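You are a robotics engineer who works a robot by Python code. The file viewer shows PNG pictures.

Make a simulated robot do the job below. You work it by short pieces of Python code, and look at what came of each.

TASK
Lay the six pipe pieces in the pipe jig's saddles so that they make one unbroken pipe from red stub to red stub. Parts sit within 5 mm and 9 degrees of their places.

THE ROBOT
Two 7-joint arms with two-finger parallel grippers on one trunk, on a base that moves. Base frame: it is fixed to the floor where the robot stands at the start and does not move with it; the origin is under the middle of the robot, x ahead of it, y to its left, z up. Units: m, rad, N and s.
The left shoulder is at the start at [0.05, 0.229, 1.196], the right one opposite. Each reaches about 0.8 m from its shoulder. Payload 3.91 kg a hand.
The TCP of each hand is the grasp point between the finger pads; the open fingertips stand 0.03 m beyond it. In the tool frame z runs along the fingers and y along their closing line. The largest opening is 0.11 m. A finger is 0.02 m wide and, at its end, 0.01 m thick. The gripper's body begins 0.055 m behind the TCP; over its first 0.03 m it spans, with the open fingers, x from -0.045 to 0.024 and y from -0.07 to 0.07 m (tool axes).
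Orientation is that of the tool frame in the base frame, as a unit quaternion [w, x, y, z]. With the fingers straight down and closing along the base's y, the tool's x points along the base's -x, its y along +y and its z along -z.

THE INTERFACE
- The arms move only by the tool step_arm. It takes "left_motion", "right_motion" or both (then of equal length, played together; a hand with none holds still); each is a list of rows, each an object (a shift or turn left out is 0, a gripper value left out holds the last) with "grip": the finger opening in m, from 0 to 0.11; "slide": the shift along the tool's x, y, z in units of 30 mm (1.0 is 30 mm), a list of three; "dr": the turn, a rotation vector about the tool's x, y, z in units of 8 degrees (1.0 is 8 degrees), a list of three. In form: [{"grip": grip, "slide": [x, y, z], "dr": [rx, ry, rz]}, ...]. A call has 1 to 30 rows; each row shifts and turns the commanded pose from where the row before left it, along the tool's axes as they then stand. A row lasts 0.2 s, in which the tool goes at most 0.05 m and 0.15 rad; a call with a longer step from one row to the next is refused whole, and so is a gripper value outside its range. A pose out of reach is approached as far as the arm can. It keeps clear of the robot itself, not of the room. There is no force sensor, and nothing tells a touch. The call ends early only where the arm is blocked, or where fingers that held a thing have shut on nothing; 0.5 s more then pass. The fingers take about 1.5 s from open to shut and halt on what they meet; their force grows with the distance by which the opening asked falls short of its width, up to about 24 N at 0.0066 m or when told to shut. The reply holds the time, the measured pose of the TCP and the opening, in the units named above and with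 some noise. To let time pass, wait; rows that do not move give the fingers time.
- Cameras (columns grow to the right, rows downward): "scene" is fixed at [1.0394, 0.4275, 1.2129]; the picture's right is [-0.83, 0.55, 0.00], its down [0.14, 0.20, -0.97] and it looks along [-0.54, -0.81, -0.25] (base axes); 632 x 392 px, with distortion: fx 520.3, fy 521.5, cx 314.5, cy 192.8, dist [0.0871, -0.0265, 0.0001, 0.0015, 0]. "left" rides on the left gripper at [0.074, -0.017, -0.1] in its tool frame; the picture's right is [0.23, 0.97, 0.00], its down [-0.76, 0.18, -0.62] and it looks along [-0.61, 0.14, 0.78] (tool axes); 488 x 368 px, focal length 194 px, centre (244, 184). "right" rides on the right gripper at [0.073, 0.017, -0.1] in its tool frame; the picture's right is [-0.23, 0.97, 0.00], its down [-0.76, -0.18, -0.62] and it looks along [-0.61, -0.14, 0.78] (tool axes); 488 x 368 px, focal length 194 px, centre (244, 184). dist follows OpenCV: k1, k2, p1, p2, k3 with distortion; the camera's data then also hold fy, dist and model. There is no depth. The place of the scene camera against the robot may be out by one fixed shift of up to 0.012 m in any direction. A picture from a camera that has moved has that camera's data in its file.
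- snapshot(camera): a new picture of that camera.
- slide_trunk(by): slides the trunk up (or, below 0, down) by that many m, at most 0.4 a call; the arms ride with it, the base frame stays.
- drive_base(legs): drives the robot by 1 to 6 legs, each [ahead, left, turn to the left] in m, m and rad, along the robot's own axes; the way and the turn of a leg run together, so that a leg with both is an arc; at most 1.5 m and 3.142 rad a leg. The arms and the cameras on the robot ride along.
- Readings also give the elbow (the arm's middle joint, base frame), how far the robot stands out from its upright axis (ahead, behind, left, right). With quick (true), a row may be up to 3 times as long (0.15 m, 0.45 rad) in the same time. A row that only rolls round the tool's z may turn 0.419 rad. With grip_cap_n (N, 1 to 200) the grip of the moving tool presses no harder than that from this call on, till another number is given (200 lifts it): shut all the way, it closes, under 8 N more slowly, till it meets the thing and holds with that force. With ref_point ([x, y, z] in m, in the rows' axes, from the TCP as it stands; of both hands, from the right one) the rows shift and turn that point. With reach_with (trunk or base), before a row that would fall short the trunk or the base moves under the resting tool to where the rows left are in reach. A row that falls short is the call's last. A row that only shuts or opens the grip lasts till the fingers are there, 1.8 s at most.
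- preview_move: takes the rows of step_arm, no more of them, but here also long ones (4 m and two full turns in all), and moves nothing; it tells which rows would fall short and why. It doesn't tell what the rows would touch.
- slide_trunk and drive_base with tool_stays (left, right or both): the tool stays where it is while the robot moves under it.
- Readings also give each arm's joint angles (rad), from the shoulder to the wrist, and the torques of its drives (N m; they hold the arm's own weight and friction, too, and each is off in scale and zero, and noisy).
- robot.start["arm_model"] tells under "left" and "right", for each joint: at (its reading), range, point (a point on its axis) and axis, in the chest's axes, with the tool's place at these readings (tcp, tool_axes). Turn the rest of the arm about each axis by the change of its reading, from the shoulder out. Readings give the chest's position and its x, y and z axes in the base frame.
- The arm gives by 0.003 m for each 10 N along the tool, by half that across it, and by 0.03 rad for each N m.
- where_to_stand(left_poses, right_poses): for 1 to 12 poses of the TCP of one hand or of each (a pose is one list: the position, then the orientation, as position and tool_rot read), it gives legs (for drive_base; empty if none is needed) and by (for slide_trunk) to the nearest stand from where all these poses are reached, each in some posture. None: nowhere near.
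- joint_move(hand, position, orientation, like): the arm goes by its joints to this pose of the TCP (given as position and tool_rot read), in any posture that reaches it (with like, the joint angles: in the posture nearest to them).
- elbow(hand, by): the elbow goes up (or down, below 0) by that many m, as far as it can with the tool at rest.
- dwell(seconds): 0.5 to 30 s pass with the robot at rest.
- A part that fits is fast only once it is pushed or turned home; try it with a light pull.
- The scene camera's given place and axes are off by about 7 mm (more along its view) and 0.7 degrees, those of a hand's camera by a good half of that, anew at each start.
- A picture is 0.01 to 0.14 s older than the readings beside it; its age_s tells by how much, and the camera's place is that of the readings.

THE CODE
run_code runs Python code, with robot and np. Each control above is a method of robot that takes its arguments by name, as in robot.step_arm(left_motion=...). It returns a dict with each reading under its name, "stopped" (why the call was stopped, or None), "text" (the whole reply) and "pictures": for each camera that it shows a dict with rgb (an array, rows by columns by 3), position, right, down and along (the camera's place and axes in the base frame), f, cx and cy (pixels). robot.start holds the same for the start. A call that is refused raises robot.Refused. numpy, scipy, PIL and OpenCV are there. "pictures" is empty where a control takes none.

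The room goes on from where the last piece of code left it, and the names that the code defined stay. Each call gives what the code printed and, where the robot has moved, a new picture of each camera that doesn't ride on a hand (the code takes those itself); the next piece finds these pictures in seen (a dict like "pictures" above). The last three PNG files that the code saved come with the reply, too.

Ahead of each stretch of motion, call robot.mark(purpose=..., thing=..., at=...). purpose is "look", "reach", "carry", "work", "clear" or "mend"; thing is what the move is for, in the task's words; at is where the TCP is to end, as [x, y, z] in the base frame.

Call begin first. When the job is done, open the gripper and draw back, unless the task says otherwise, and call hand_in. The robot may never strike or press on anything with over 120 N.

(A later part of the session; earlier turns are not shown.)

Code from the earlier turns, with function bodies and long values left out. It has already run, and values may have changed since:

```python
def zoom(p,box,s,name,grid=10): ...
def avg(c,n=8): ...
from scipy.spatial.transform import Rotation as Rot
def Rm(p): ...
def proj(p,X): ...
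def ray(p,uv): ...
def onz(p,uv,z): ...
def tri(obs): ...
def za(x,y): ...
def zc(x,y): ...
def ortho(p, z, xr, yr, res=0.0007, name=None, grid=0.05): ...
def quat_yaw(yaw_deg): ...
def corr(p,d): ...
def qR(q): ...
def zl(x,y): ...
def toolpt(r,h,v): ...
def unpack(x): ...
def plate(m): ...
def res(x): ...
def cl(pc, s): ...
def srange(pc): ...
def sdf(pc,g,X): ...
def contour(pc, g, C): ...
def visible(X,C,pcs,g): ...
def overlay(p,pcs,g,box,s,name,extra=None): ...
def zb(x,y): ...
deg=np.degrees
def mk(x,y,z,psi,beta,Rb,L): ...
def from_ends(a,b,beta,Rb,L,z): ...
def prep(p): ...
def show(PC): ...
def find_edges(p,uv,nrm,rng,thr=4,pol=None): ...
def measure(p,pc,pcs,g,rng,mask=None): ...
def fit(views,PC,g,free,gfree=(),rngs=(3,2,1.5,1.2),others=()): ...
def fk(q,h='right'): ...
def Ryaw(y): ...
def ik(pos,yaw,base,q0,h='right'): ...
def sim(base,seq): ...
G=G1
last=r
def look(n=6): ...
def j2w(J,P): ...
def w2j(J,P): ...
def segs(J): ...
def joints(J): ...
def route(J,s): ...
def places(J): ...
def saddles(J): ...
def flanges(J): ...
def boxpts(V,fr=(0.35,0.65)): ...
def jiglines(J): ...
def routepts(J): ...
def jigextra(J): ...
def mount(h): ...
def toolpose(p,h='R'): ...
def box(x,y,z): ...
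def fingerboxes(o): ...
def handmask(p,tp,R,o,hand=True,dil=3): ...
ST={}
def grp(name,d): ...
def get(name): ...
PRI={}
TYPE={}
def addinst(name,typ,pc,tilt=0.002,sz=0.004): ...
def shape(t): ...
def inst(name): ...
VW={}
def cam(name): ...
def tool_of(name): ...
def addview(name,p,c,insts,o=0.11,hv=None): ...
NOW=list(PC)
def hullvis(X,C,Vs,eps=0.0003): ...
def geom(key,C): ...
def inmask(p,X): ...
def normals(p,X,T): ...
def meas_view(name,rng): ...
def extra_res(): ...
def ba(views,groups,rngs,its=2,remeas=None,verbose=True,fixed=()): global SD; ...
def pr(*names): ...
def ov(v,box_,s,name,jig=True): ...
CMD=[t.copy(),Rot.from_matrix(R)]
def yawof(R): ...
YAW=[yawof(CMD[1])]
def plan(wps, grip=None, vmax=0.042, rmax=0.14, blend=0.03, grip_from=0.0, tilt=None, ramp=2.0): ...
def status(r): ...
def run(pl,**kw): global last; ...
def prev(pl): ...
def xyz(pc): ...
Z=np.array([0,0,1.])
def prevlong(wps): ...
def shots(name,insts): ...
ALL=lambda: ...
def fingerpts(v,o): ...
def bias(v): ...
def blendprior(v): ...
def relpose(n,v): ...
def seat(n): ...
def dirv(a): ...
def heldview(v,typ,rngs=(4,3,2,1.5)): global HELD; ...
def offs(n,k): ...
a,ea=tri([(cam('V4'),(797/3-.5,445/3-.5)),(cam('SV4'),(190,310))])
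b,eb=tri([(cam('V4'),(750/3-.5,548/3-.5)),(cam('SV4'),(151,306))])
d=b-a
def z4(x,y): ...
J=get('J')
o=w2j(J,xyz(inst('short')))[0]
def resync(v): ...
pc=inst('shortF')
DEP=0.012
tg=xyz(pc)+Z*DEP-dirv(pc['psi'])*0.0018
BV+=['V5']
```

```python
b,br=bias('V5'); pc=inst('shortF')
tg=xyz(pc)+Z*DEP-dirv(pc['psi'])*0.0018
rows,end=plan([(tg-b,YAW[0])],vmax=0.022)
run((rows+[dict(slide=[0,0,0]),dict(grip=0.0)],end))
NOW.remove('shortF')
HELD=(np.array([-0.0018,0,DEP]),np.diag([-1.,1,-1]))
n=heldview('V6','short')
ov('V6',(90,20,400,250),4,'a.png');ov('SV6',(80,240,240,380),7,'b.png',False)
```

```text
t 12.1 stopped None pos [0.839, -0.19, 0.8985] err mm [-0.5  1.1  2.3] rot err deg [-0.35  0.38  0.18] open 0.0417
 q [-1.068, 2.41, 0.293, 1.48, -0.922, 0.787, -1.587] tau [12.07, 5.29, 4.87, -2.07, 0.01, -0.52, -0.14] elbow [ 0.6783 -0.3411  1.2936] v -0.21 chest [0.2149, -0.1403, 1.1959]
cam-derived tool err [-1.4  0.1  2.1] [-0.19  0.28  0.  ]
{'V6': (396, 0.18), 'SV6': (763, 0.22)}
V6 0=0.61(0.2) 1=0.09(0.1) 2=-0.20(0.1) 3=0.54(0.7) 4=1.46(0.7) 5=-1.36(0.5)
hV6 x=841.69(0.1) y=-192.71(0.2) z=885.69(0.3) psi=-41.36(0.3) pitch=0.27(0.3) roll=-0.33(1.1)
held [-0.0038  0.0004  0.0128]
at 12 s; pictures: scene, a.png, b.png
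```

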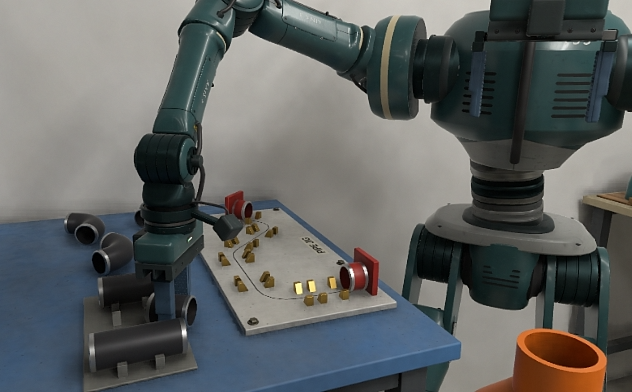

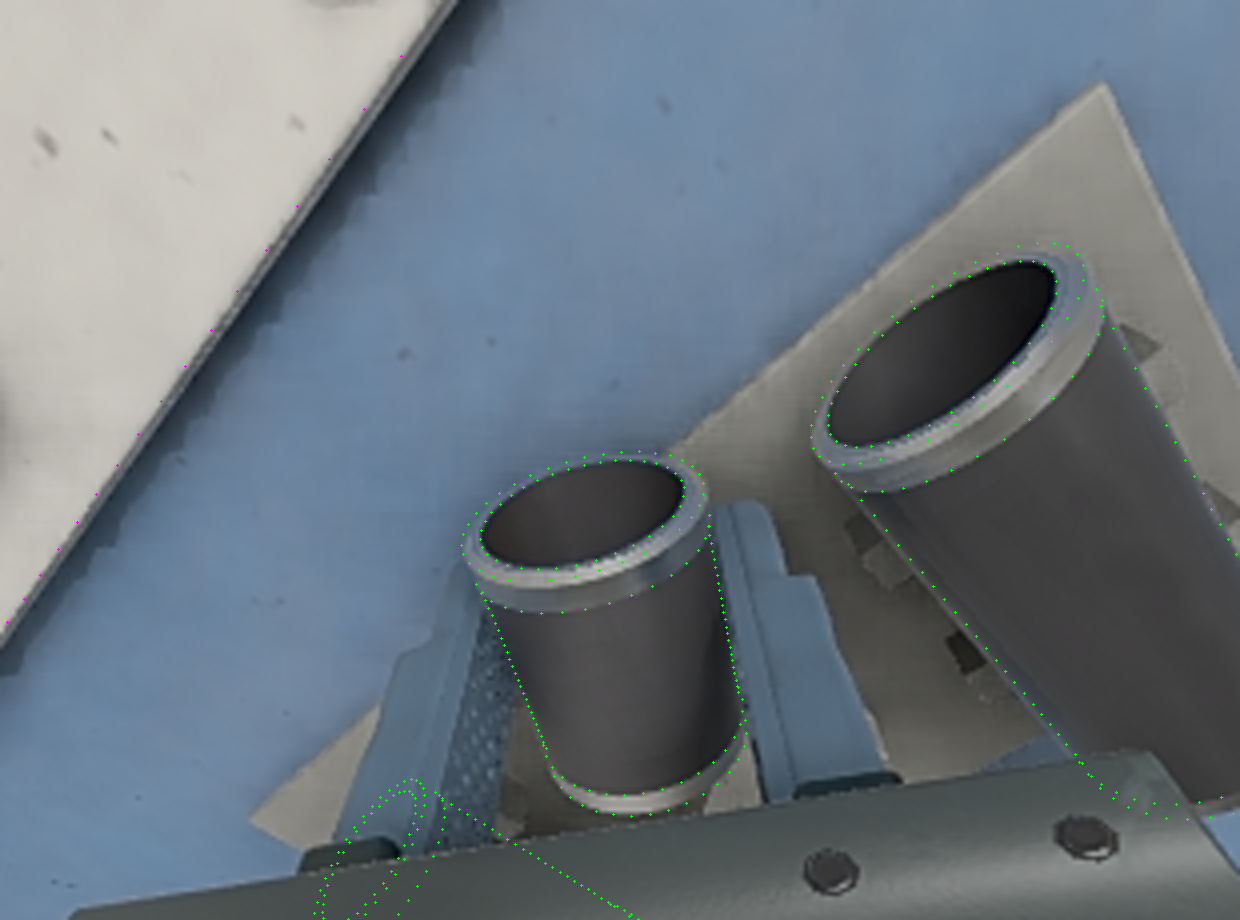

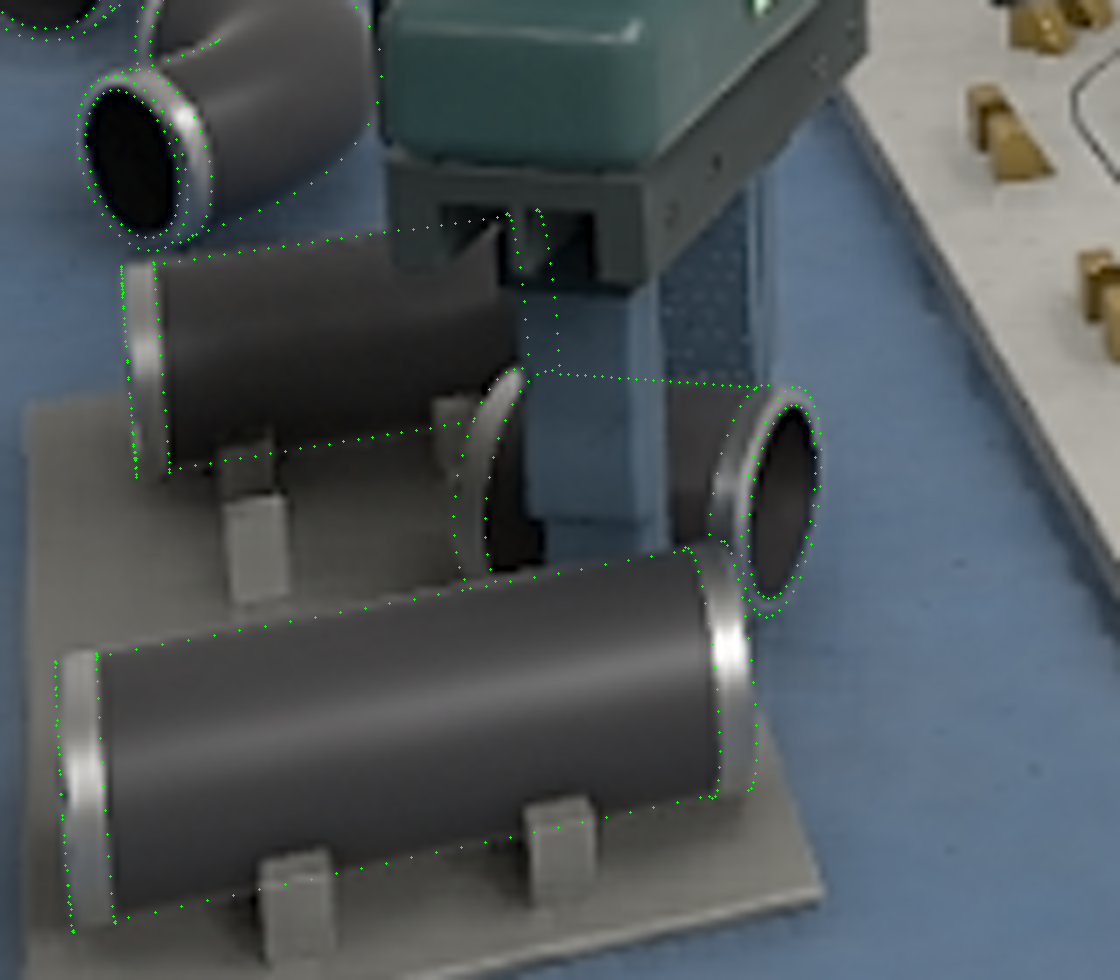

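```python
s=seat('short'); yaw=deg(s['psi']); tg=xyz(s)-Ryaw(yaw).apply(HELD[0])
robot.mark(purpose='carry',thing='short straight pipe piece',at=[float(x) for x in tg])
run(plan([(CMD[0]+Z*0.03,YAW[0])],vmax=0.012))
n=heldview('V7','short'); print(Rot.from_matrix(HELD[1]@np.diag([-1.,1,-1])).as_rotvec(degrees=True))
ov('V7',(90,20,400,250),4,'a.png');ov('SV7',(80,240,240,380),7,'b.png',False)
```

```text
t 13.5 stopped None pos [0.839, -0.1909, 0.9256] err mm [-0.5  0.2 -0.6] rot err deg [-0.07  0.15  0.28] open 0.0413
 q [-0.986, 2.395, 0.281, 1.51, -0.92, 0.84, -1.588] tau [12.2, 5.17, 4.47, -1.9, 0.03, 0.14, -0.1] elbow [ 0.674  -0.3499  1.306 ] v -0.22 chest [0.2152, -0.1401, 1.1959]
cam-derived tool err [ 1.5 -1.6 -0.5] [-0.11  0.26  0.22]
{'V7': (472, 0.16), 'SV7': (921, 0.2)}
V7 0=-0.73(0.2) 1=-1.26(0.1) 2=-0.98(0.1) 3=1.34(0.7) 4=-0.12(0.6) 5=-0.06(0.5)
hV7 x=842.48(0.1) y=-194.04(0.2) z=912.41(0.3) psi=-41.36(0.3) pitch=0.51(0.3) roll=-0.28(1.1)
held [-0.004   0.0004  0.0132]
[ 0.0335  0.3135 -0.0812]
at 13 s; pictures: scene, a.png, b.png
```

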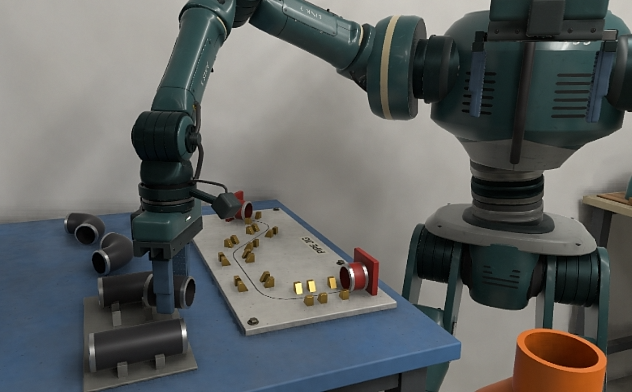

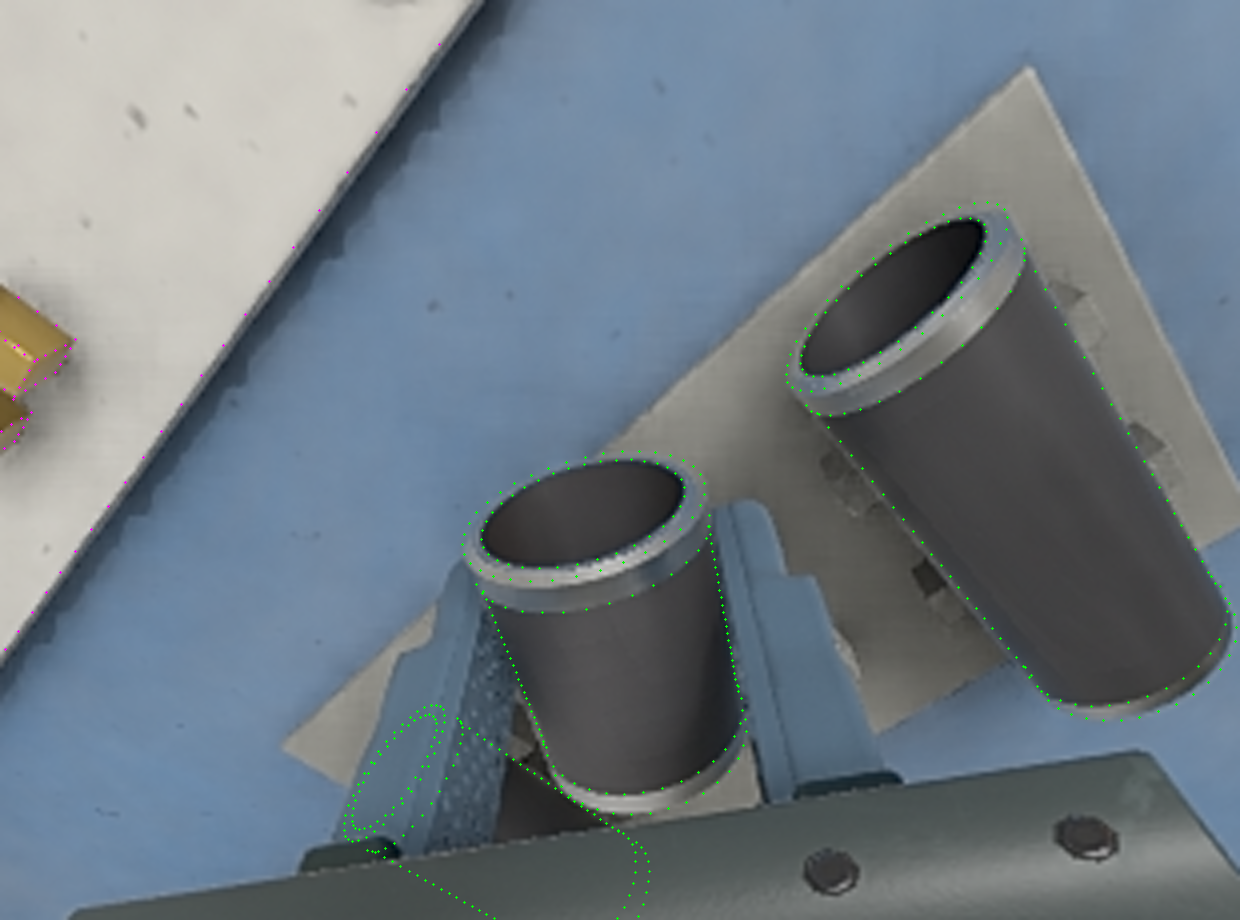

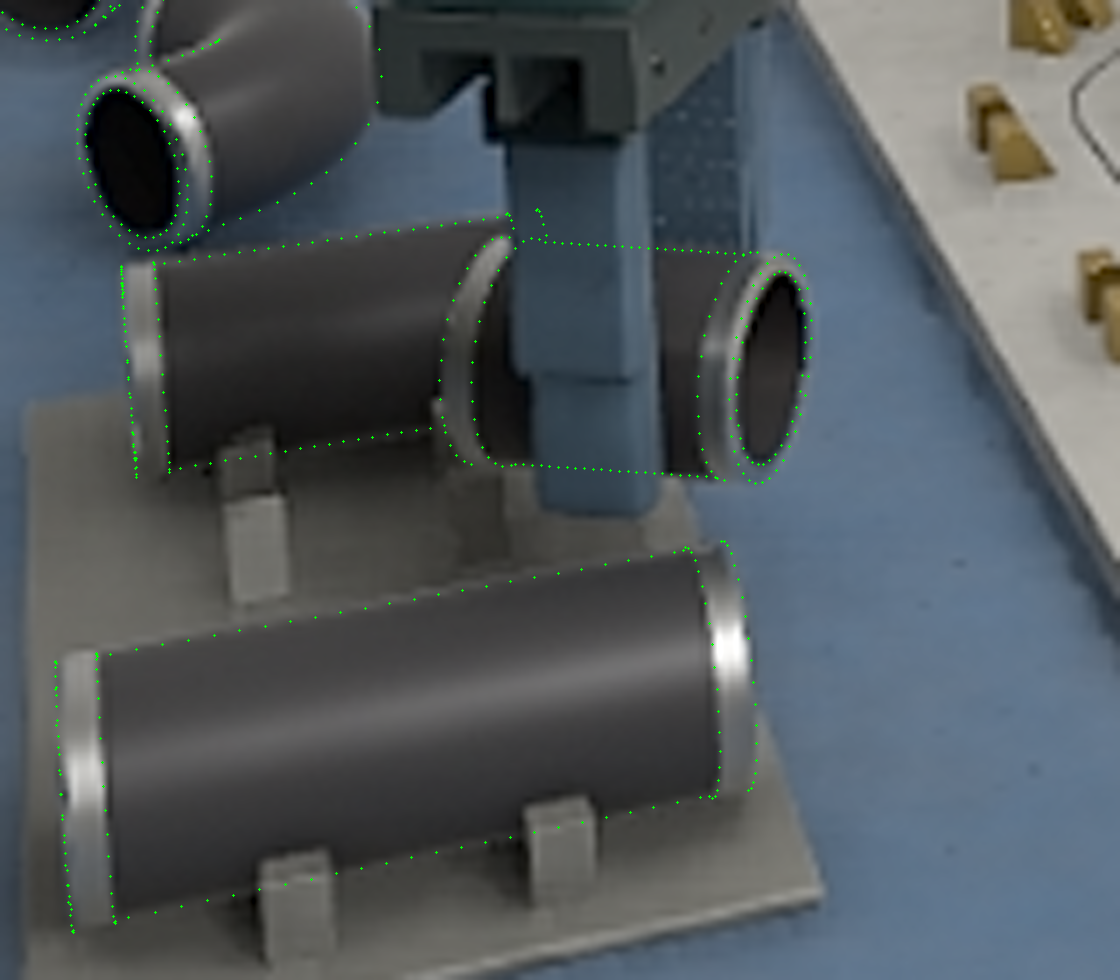

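```python
s=seat('short'); yaw=deg(s['psi']); tg=xyz(s)-Ryaw(yaw).apply(HELD[0]); hv=tg+dirv(s['psi'])*0.0055+Z*0.017
run(plan([(CMD[0]+np.array([-0.02,0.003,0.02]),YAW[0]+3),(hv+Z*0.022+dirv(s['psi'])*0.015,yaw),(hv,yaw)],vmax=0.025,blend=0.025,ramp=3))
if not last['stopped']:
    n=heldview('V8','short'); offs(n,'short')
    ov('V8',(0,0,488,260),3,'a.png');ov('SV8',(260,220,410,330),8,'b.png')
```

```text
t 16.2 stopped None pos [0.6212, -0.1511, 0.9221] err mm [ 1.  -0.4  0.5] rot err deg [-0.1   0.12  0.15] open 0.0413
 q [-0.901, 2.374, 0.415, 2.292, -1.6, 0.791, -1.086] tau [9.23, 2.94, 4.63, 0.5, 0.09, 0.1, -0.11] elbow [ 0.6642 -0.3595  1.3267] v -0.23 chest [0.2153, -0.1403, 1.196]
cam-derived tool err [ 0.1 -1.4  1. ] [-0.02  0.12  0.17]
{'V8': (395, 0.15), 'SV8': (1201, 0.17)}
V8 0=-0.02(0.1) 1=0.07(0.1) 2=0.56(0.2) 3=-0.86(0.9) 4=-0.40(0.7) 5=0.79(0.6)
hV8 x=624.53(0.2) y=-152.87(0.1) z=909.63(0.2) psi=-10.88(0.3) pitch=-0.04(0.3) roll=-0.07(1.1)
held [-0.0039  0.0002  0.0127]
short off along 6.2 side -1.7 up 18.2 mm yaw 0.05 pitch -0.04 roll -0.07
at 16 s; pictures: scene, a.png, b.png
```

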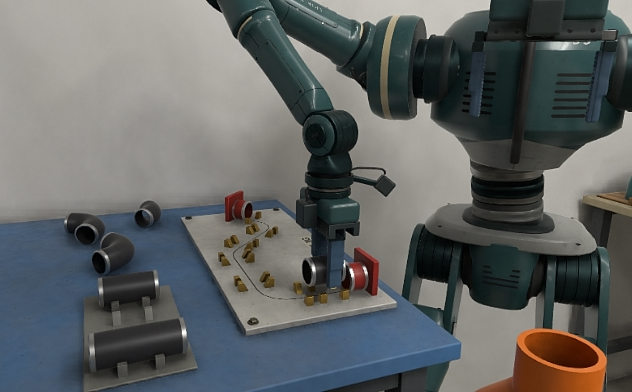

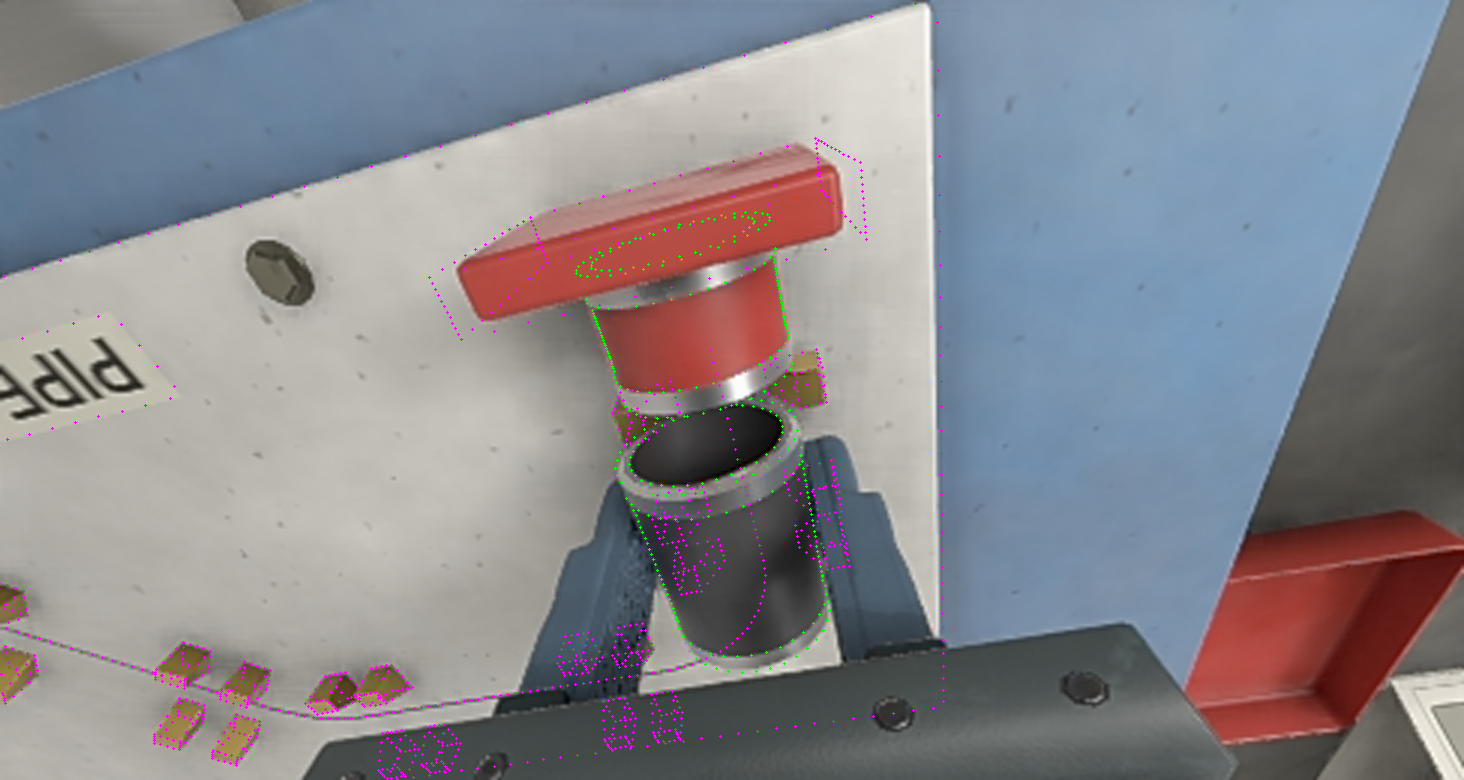

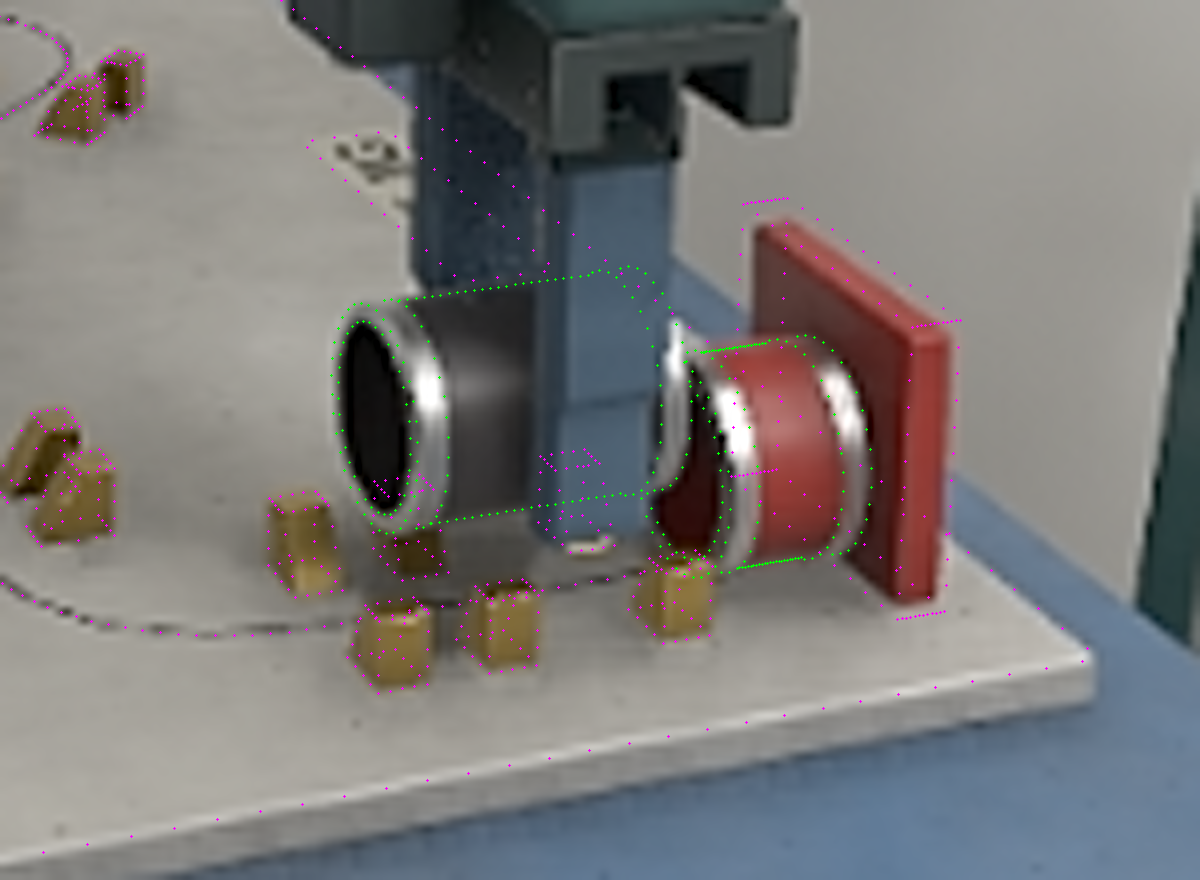

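```python
BV+=['V7','SV7','V8','SV8']
ba(BV,ALL(),(3,),remeas=['V8'],verbose=False);ba(BV,ALL(),(2,1.5),its=1)
pr('R','J','G','SH','V8')
d,dy=offs('hV8','short'); s=seat('short')
mv=-d+dirv(s['psi'])*0.0015+Z*0.0008; print(mv)
run(plan([(CMD[0]+mv*[0.85,0.85,0.35],YAW[0]),(CMD[0]+mv,YAW[0]-dy)],vmax=0.008,blend=0.004))
n=heldview('V9','short'); offs(n,'short')
ov('V9',(140,40,340,240),6,'a.png');ov('SV9',(260,220,410,330),8,'b.png')
```

```text
{'S0': (1385, 0.18), 'R0': (526, 0.13), 'L0': (251, 0.15), 'V1': (1106, 0.15), 'L1': (358, 0.19), 'V2': (456, 0.18), 'V3': (358, 0.17), 'V4': (552, 0.17), 'V5': (596, 0.14), 'V7': (473, 0.16), 'SV7': (917, 0.2), 'V8': (400, 0.15), 'SV8': (1200, 0.17)}
R 0=0.86(0.3) 1=-3.45(0.4) 2=-10.08(0.7) 3=8.16(1.0) 4=-0.77(0.9) 5=-1.76(1.0) f=-0.03(0.2) cx=-0.68(0.1) cy=-0.46(0.2)
J x=546.37(0.4) y=-74.16(0.4) z=870.43(0.7) th=-10.97(0.1) D=229.09(0.3) W=518.65(0.8) T=8.00(3.0) us=57.39(0.2) vs=-60.49(0.1) Ls=56.42(0.2) Ll=106.51(0.2) Lm=81.52(0.2) Le=16.44(0.2) L45=17.69(0.1) Rb=49.97(0.2) h=20.97(0.1) sa=10.79(0.1) sw=4.73(0.1) y1=13.08(0.1) y2=27.77(0.1) y3=20.82(0.2) sh=13.84(0.1) stl=15.73(0.2) sg=0.87(0.2) lu0=12.98(0.3) lu1=36.46(0.3) lv0=210.72(0.6) lv1=310.29(0.8) tu=-28.40(3.0) tv=109.00(3.0)
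G r=20.46(0.0) R=20.95(0.1) w=6.00(0.0) ri=17.72(0.0)
SH short=27.35(0.1) long=52.38(0.1) med=39.87(0.1) e90=18.56(0.4) e45=18.77(0.5) Rb=46.45(0.5)
V8 0=0.27(0.3) 1=0.15(0.3) 2=0.35(0.3) 3=-1.00(1.0) 4=-0.10(0.9) 5=0.95(0.8)
short off along 6.2 side -1.7 up 18.3 mm yaw 0.08 pitch 0.04 roll -0.07
[-0.0043  0.0025 -0.0175]
t 17.3 stopped None pos [0.6173, -0.1486, 0.9049] err mm [ 1.4 -0.5  0.8] rot err deg [-0.1   0.13  0.24] open 0.0413
 q [-0.97, 2.405, 0.419, 2.276, -1.669, 0.756, -1.021] tau [9.02, 3.26, 4.47, 0.32, -0.1, -0.15, -0.11] elbow [ 0.6712 -0.3433  1.3131] v -0.21 chest [0.2151, -0.1403, 1.196]
cam-derived tool err [ 1.6 -0.6  0.1] [0.02 0.11 0.13]
{'V9': (295, 0.18), 'SV9': (1157, 0.16)}
V9 0=-0.19(0.1) 1=0.28(0.2) 2=-0.49(0.2) 3=-1.06(0.9) 4=0.60(0.8) 5=0.22(0.6)
hV9 x=621.69(0.2) y=-149.28(0.2) z=892.00(0.3) psi=-10.34(0.3) pitch=-0.17(0.4) roll=-0.03(1.1)
held [-0.0042  0.0004  0.0129]
short off along 2.6 side 1.1 up 0.6 mm yaw 0.63 pitch -0.17 roll -0.03
at 17 s; pictures: scene, a.png, b.png
```

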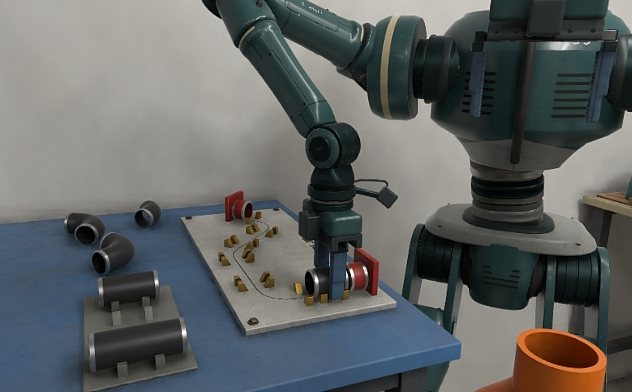

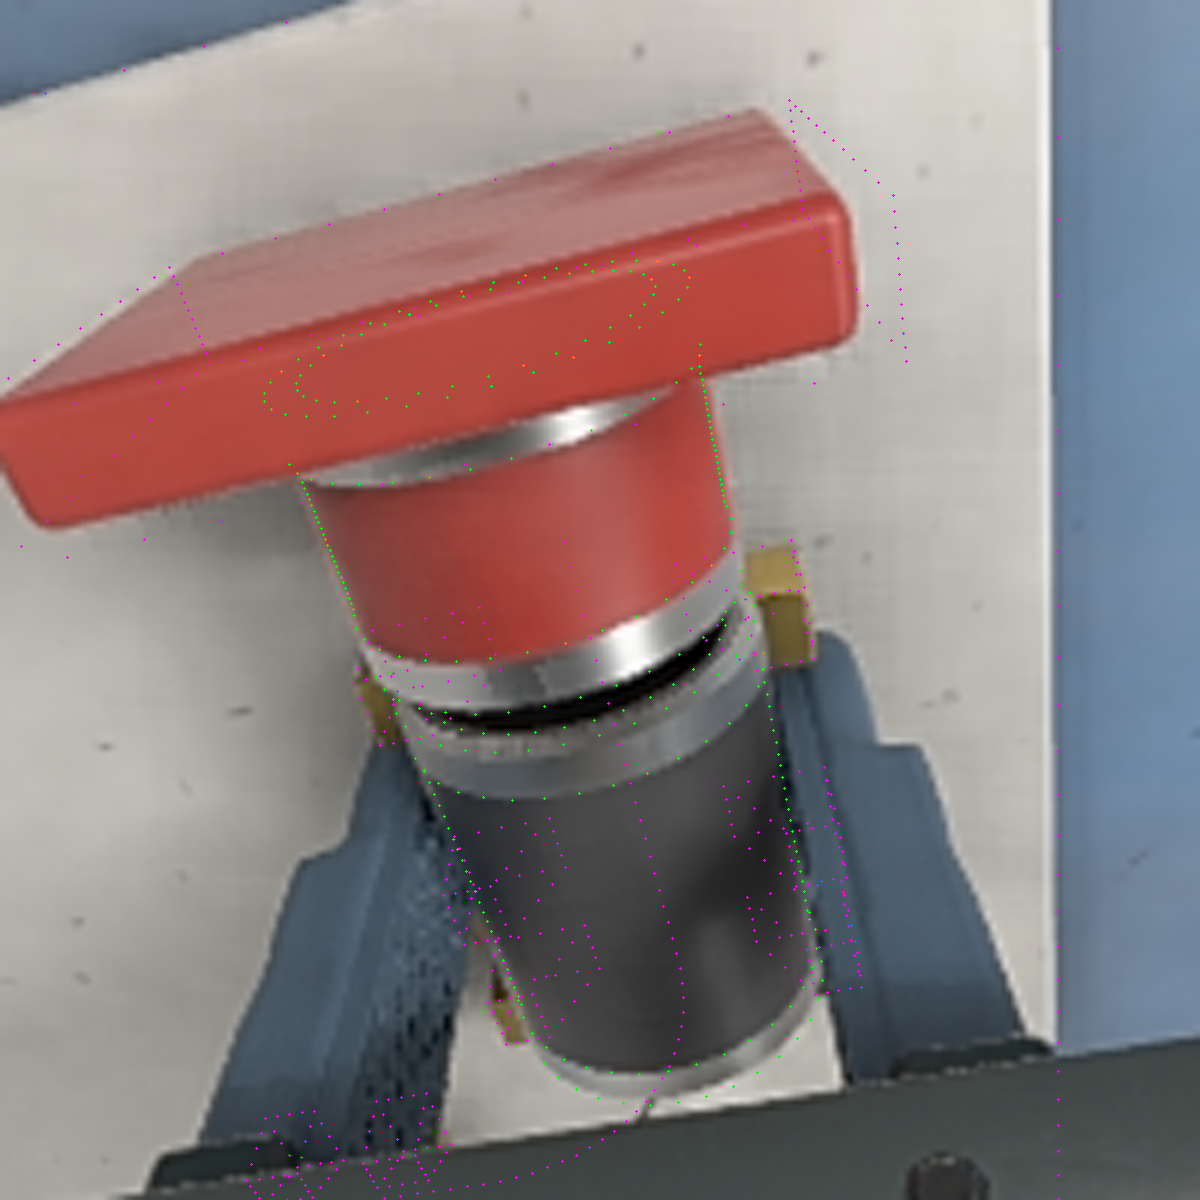

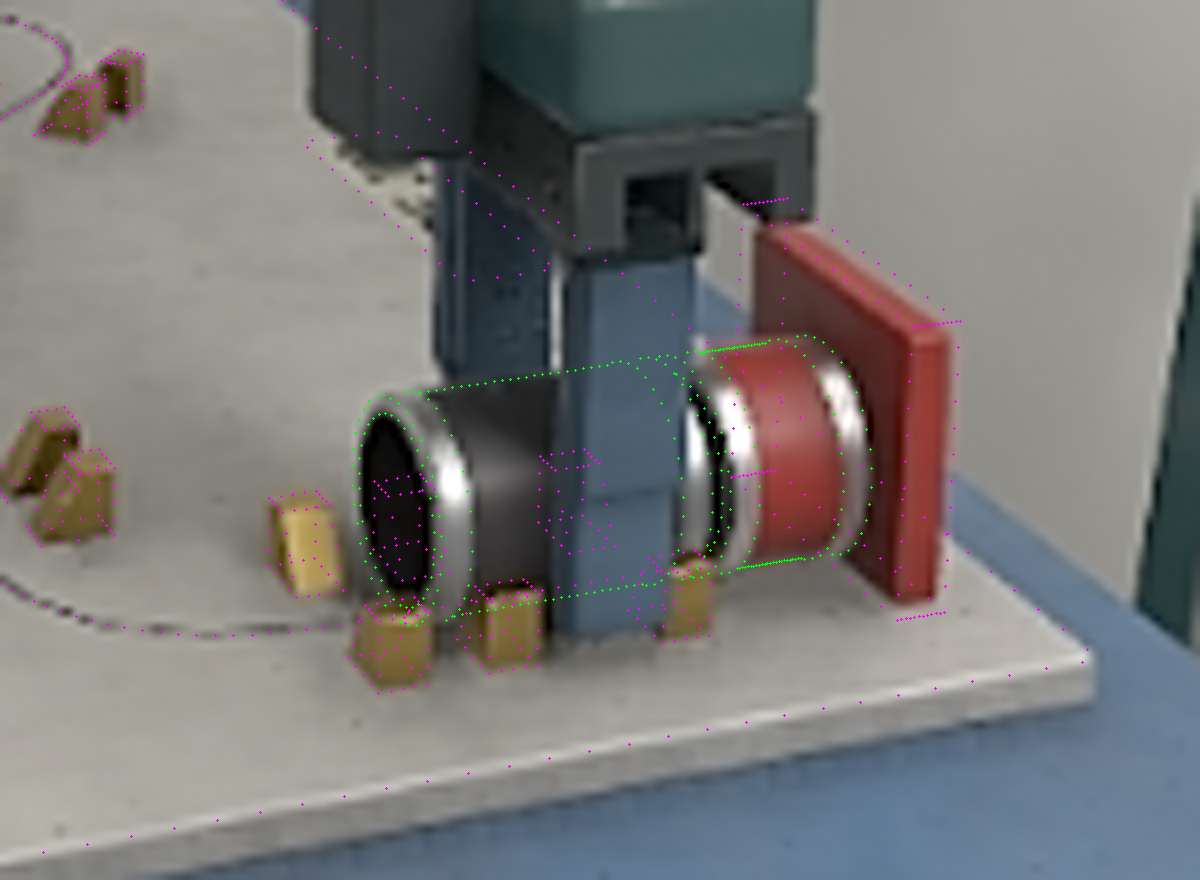

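```python
s=seat('short');t=dirv(s['psi'])
mv=-t*0.002-np.cross(Z,t)*0.0008-Z*0.0003
run(plan([(CMD[0]+mv,YAW[0]-0.2)],vmax=0.008))
n=heldview('V10','short'); offs(n,'short')
ov('V10',(140,40,340,240),6,'a.png',False)
```

```text
t 17.9 stopped None pos [0.6168, -0.1486, 0.9048] err mm [ 3.  -0.1  1. ] rot err deg [-0.01 -0.11  0.08] open 0.0413
 q [-0.97, 2.407, 0.419, 2.281, -1.679, 0.757, -1.004] tau [7.77, 3.51, 4.66, 1.97, 0.56, -0.7, 0.24] elbow [ 0.6699 -0.3462  1.3151] v -0.21 chest [0.2151, -0.1403, 1.1972]
cam-derived tool err [ 2.6 -1.3  0.4] [ 0.04 -0.14  0.14]
{'V10': (295, 0.18), 'SV10': (1156, 0.16)}
V10 0=1.06(0.1) 1=0.38(0.2) 2=-0.32(0.2) 3=-1.48(0.9) 4=0.16(0.8) 5=0.46(0.6)
hV10 x=621.33(0.2) y=-149.40(0.2) z=891.87(0.3) psi=-10.57(0.3) pitch=-0.44(0.4) roll=0.02(1.1)
held [-0.0042  0.0004  0.013 ]
short off along 2.3 side 0.9 up 0.5 mm yaw 0.40 pitch -0.44 roll 0.02
at 18 s; pictures: scene, a.png
```

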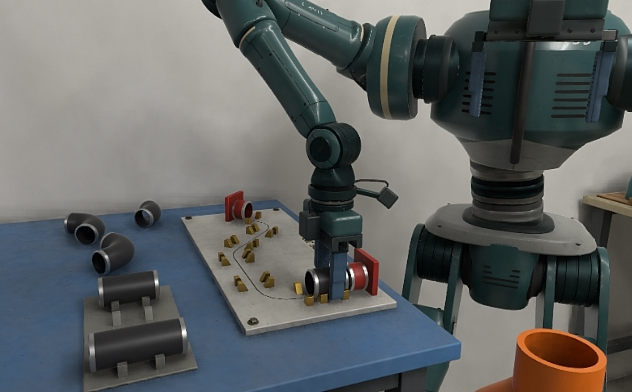

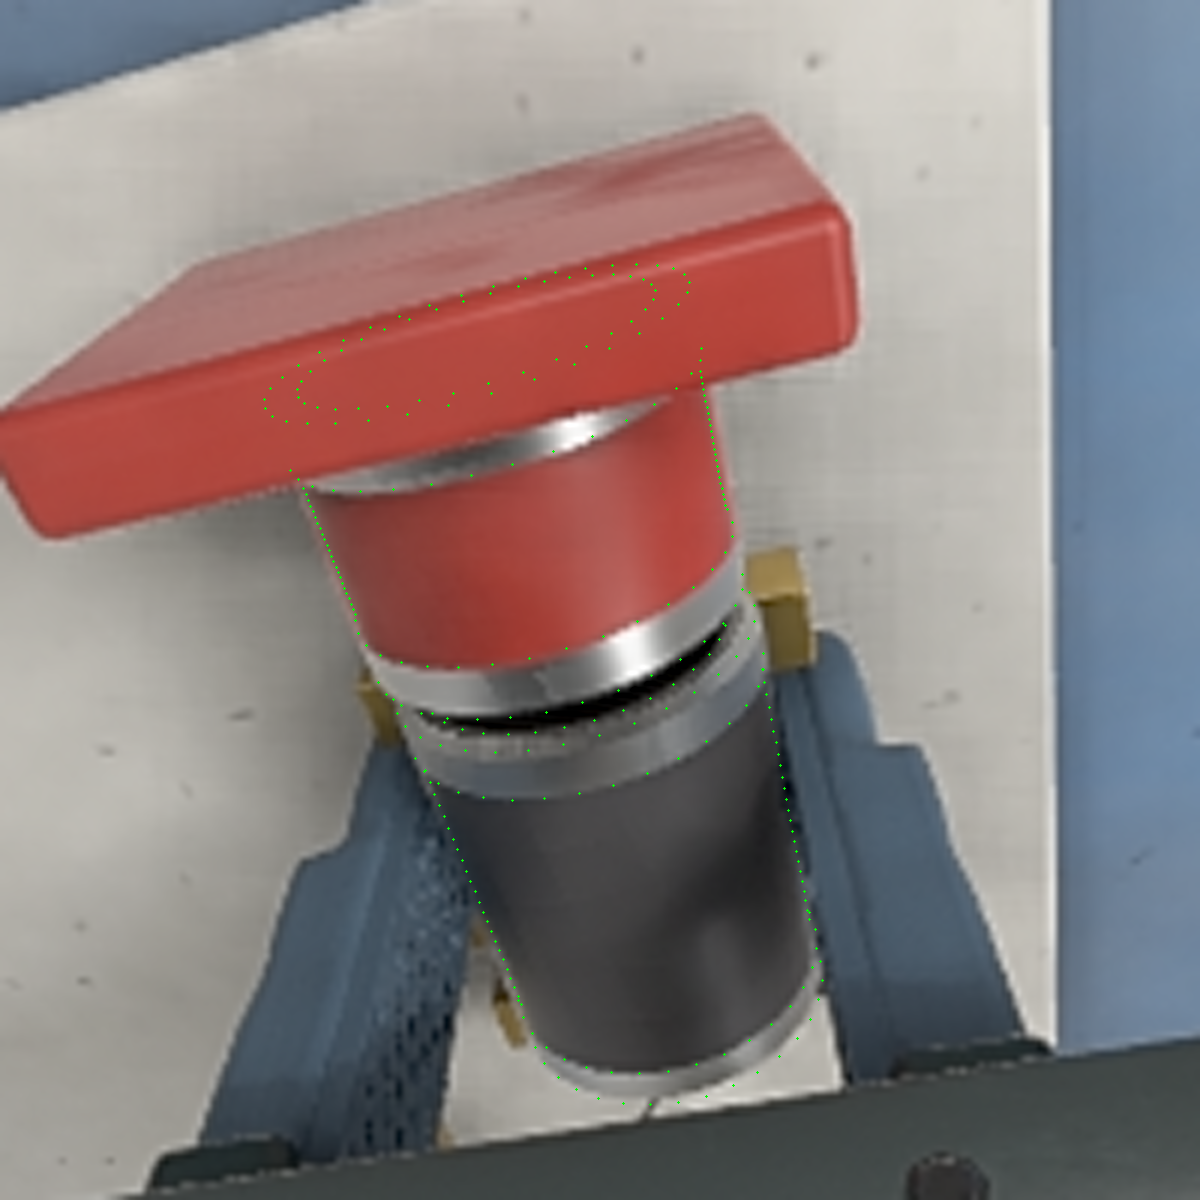

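```python
pc=inst('e1');DEP=0.013
def gpt(pc): return xyz(pc)+Z*DEP+np.cross(Z,dirv(pc['psi']))*(0.001 if pc['beta'] else 0)
tg=gpt(pc)
robot.mark(purpose='clear',thing='short straight pipe piece',at=[float(x) for x in CMD[0]+Z*0.06])
rows,end=plan([(CMD[0]+Z*0.06+t*0.006,YAW[0])],vmax=0.03)
run(([dict(grip=0.064)]+rows,end))
addinst('Pshort','short',inst('hV10'),tilt=0.01);NOW.append('Pshort')
shots('V11',NOW);blendprior('V11');ba(['V11','SV11'],['V11','Pshort'],(3,2,1.5));offs('Pshort','short')
robot.mark(purpose='reach',thing='first 90 degree elbow pipe piece',at=[float(x) for x in tg])
pl_=plan([(tg+Z*0.075,deg(pc['psi'])),(tg+Z*0.052,deg(pc['psi']))],vmax=0.04);prev(pl_)
run(pl_)
shots('V12',NOW);blendprior('V12');BV+=['V11','V12']
ba(['V12'],['V12'],(4,3));ba(BV,ALL(),(2,1.5),remeas=['V12'],its=1)
pr('R','G','SH','V12','e1','e2');print(bias('V12'))
ov('V11',(140,0,340,200),5,'b.png',False);ov('V12',(0,0,488,260),3,'a.png')
```

```text
t 19.8 stopped None pos [0.6188, -0.1504, 0.9648] err mm [-0.9 -0.7  1. ] rot err deg [ 0.1  -0.13  0.2 ] open 0.0637
 q [-0.757, 2.337, 0.435, 2.33, -1.459, 0.876, -1.166] tau [8.31, 3.5, 4.29, -0.31, 0.08, 0.12, -0.13] elbow [ 0.6464 -0.3816  1.3455] v -0.25 chest [0.2146, -0.1401, 1.1971]
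cam-derived tool err [-1.1 -0.7 -0.8] [ 0.14 -0.03  0.19]
{'V11': (651, 0.14), 'SV11': (1275, 0.17)}
short off along 2.0 side 0.5 up 0.1 mm yaw 0.20 pitch -0.11 roll 0.02
15 every row is in reach
t 23.2 stopped None pos [0.8424, -0.4504, 0.9457] err mm [ 1.5  2.  -0.1] rot err deg [ 0.29  0.19 -0.15] open 0.0637
 q [-0.134, 1.834, -0.398, 1.445, -1.199, 1.094, -0.798] tau [5.71, 17.24, 5.61, -0.94, -0.06, -0.1, 0.02] elbow [ 0.5849 -0.5284  1.2664] v -0.41 chest [0.2157, -0.1398, 1.1958]
cam-derived tool err [1.6 1.7 0.4] [ 0.29  0.06 -0.14]
{'V12': (335, 0.18)}
{'S0': (1385, 0.18), 'R0': (526, 0.13), 'L0': (251, 0.15), 'V1': (1106, 0.14), 'L1': (358, 0.19), 'V2': (456, 0.17), 'V3': (358, 0.16), 'V4': (552, 0.16), 'V5': (596, 0.14), 'V7': (473, 0.15), 'SV7': (917, 0.2), 'V8': (400, 0.15), 'SV8': (1200, 0.17), 'V11': (651, 0.13), 'V12': (341, 0.16)}
R 0=0.89(0.2) 1=-3.48(0.4) 2=-10.06(0.7) 3=7.57(1.0) 4=-1.05(0.9) 5=-1.91(1.0) f=-0.09(0.2) cx=-0.72(0.1) cy=-0.40(0.2)
G r=20.46(0.0) R=20.95(0.1) w=6.00(0.0) ri=17.72(0.0)
SH short=27.34(0.1) long=52.38(0.1) med=39.86(0.1) e90=18.62(0.4) e45=18.51(0.3) Rb=46.52(0.4)
V12 0=0.02(0.4) 1=-0.60(0.4) 2=0.59(0.4) 3=-0.19(1.0) 4=-0.45(1.0) 5=0.28(0.8)
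e1 x=839.77(0.4) y=-451.82(0.4) z=881.02(0.7) psi=-113.69(0.1) pitch=0.07(0.1) roll=0.06(0.1)
e2 x=851.08(0.5) y=-623.37(0.6) z=881.16(0.7) psi=-83.04(0.1) pitch=0.11(0.1) roll=0.06(0.1)
(array([ 0.0016,  0.0018, -0.0005]), array([ 0.005 ,  0.0012, -0.003 ]))
at 23 s; pictures: scene, b.png, a.png
```

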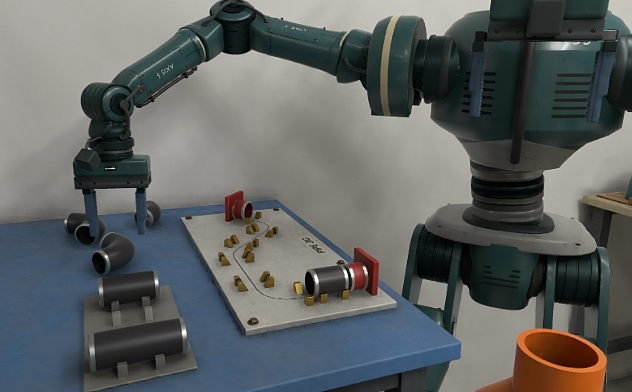

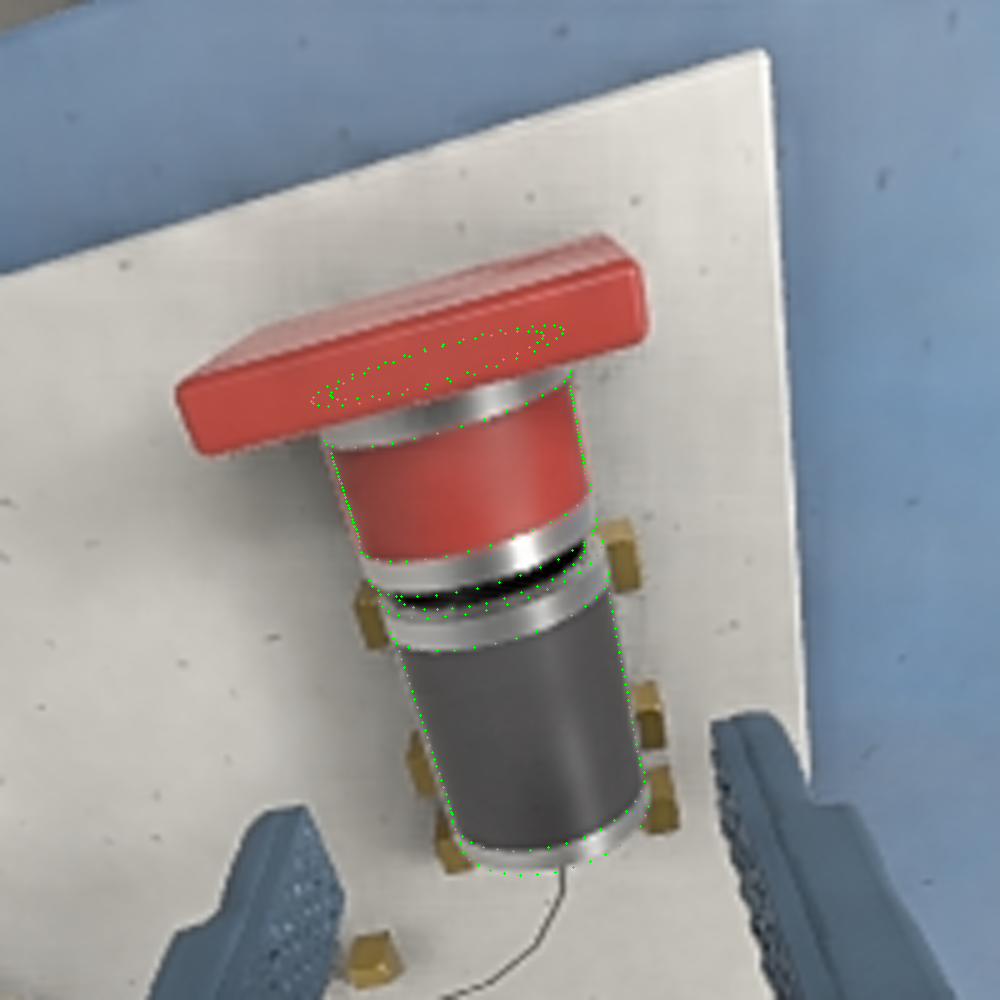

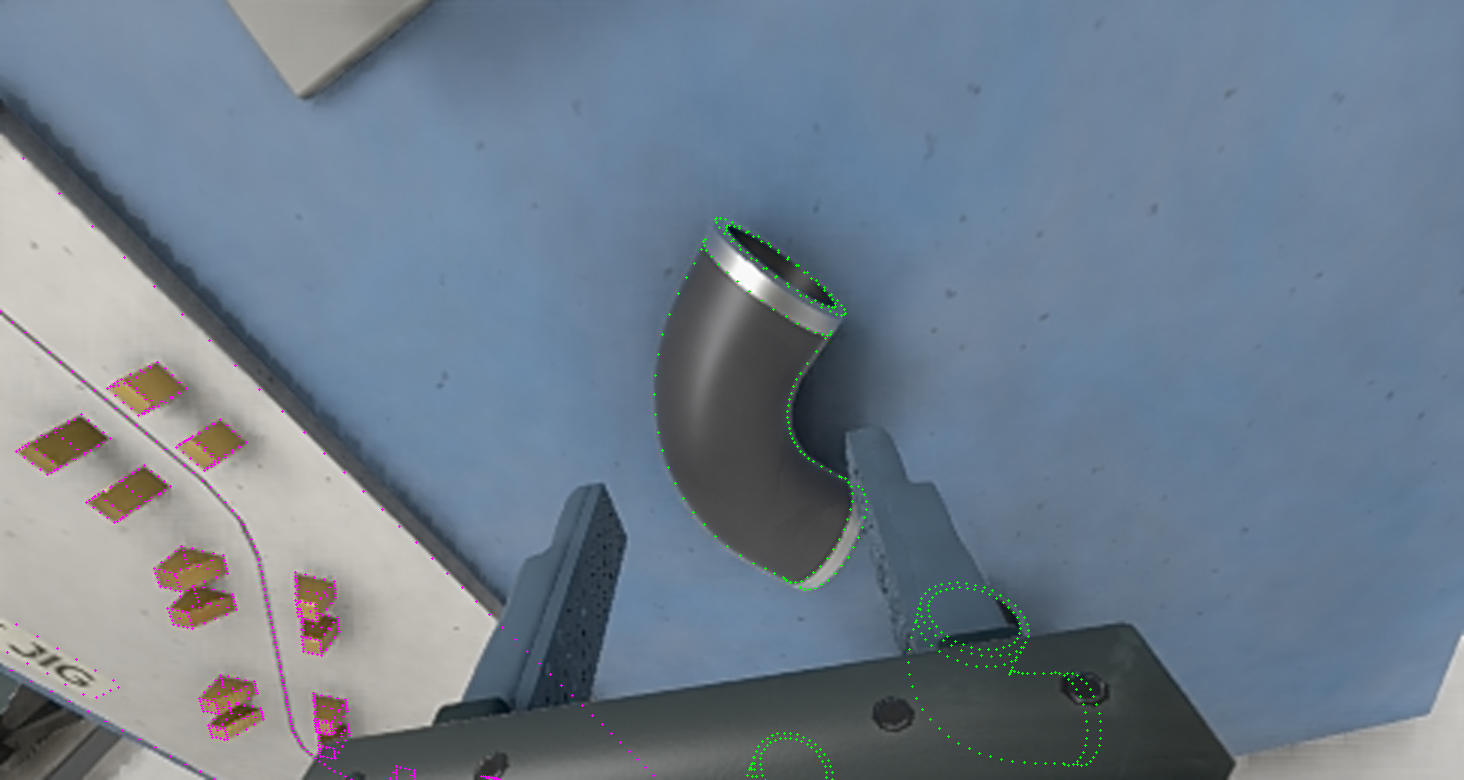

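```python
def grasp(name,v,vn,flip=False,dep=0.0125):
    global HELD,DEP
    DEP=dep;b,br=bias(v);pc=inst(name);tg=gpt(pc)
    y=deg(pc['psi'])+(180 if flip else 0)-deg(br[2]); y=YAW[0]+(y-YAW[0]+180)%360-180; assert abs(y-YAW[0])<10
    rows,end=plan([(tg-b,y)],vmax=0.022)
    run((rows+[dict(slide=[0,0,0]),dict(grip=0.0)],end))
    NOW.remove(name)
    R=Ryaw(y).as_matrix(); HELD=(R.T@(xyz(pc)-tg),R.T@Rot.from_euler('z',pc['psi']).as_matrix())
    n=heldview(vn,TYPE[name]); print('rel',heldrot()); return n
def heldrot(): return Rot.from_matrix(Ryaw(0).as_matrix()@HELD[1]).as_euler('ZYX',degrees=True)
n=grasp('e1','V12','V13')
ov('V13',(90,20,400,250),4,'a.png');ov('SV13',(50,190,170,300),8,'b.png',False)
```

```text
t 25.5 stopped None pos [0.8403, -0.4521, 0.8959] err mm [1.2 1.9 1.9] rot err deg [ 0.22 -0.13  0.27] open 0.0437
 q [-0.284, 1.705, -0.258, 1.403, -1.321, 1.065, -0.784] tau [5.34, 16.54, 6.33, -0.71, -0.01, 0.07, -0.1] elbow [ 0.5876 -0.5339  1.2263] v -0.41 chest [0.2152, -0.1394, 1.196]
cam-derived tool err [2.  0.7 1.2] [0.23 0.03 0.21]
{'V13': (221, 0.13), 'SV13': (1135, 0.19)}
V13 0=-0.90(0.3) 1=-0.08(0.3) 2=-0.29(0.3) 3=-0.19(1.0) 4=-0.33(1.0) 5=0.20(1.0)
hV13 x=839.68(0.2) y=-451.56(0.3) z=880.86(0.3) psi=-113.49(0.2) pitch=0.55(0.4) roll=-0.15(0.5)
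held [ 0.0006 -0.0011  0.0145]
rel [-0.1555  0.3615 -0.0301]
at 26 s; pictures: scene, a.png, b.png
```

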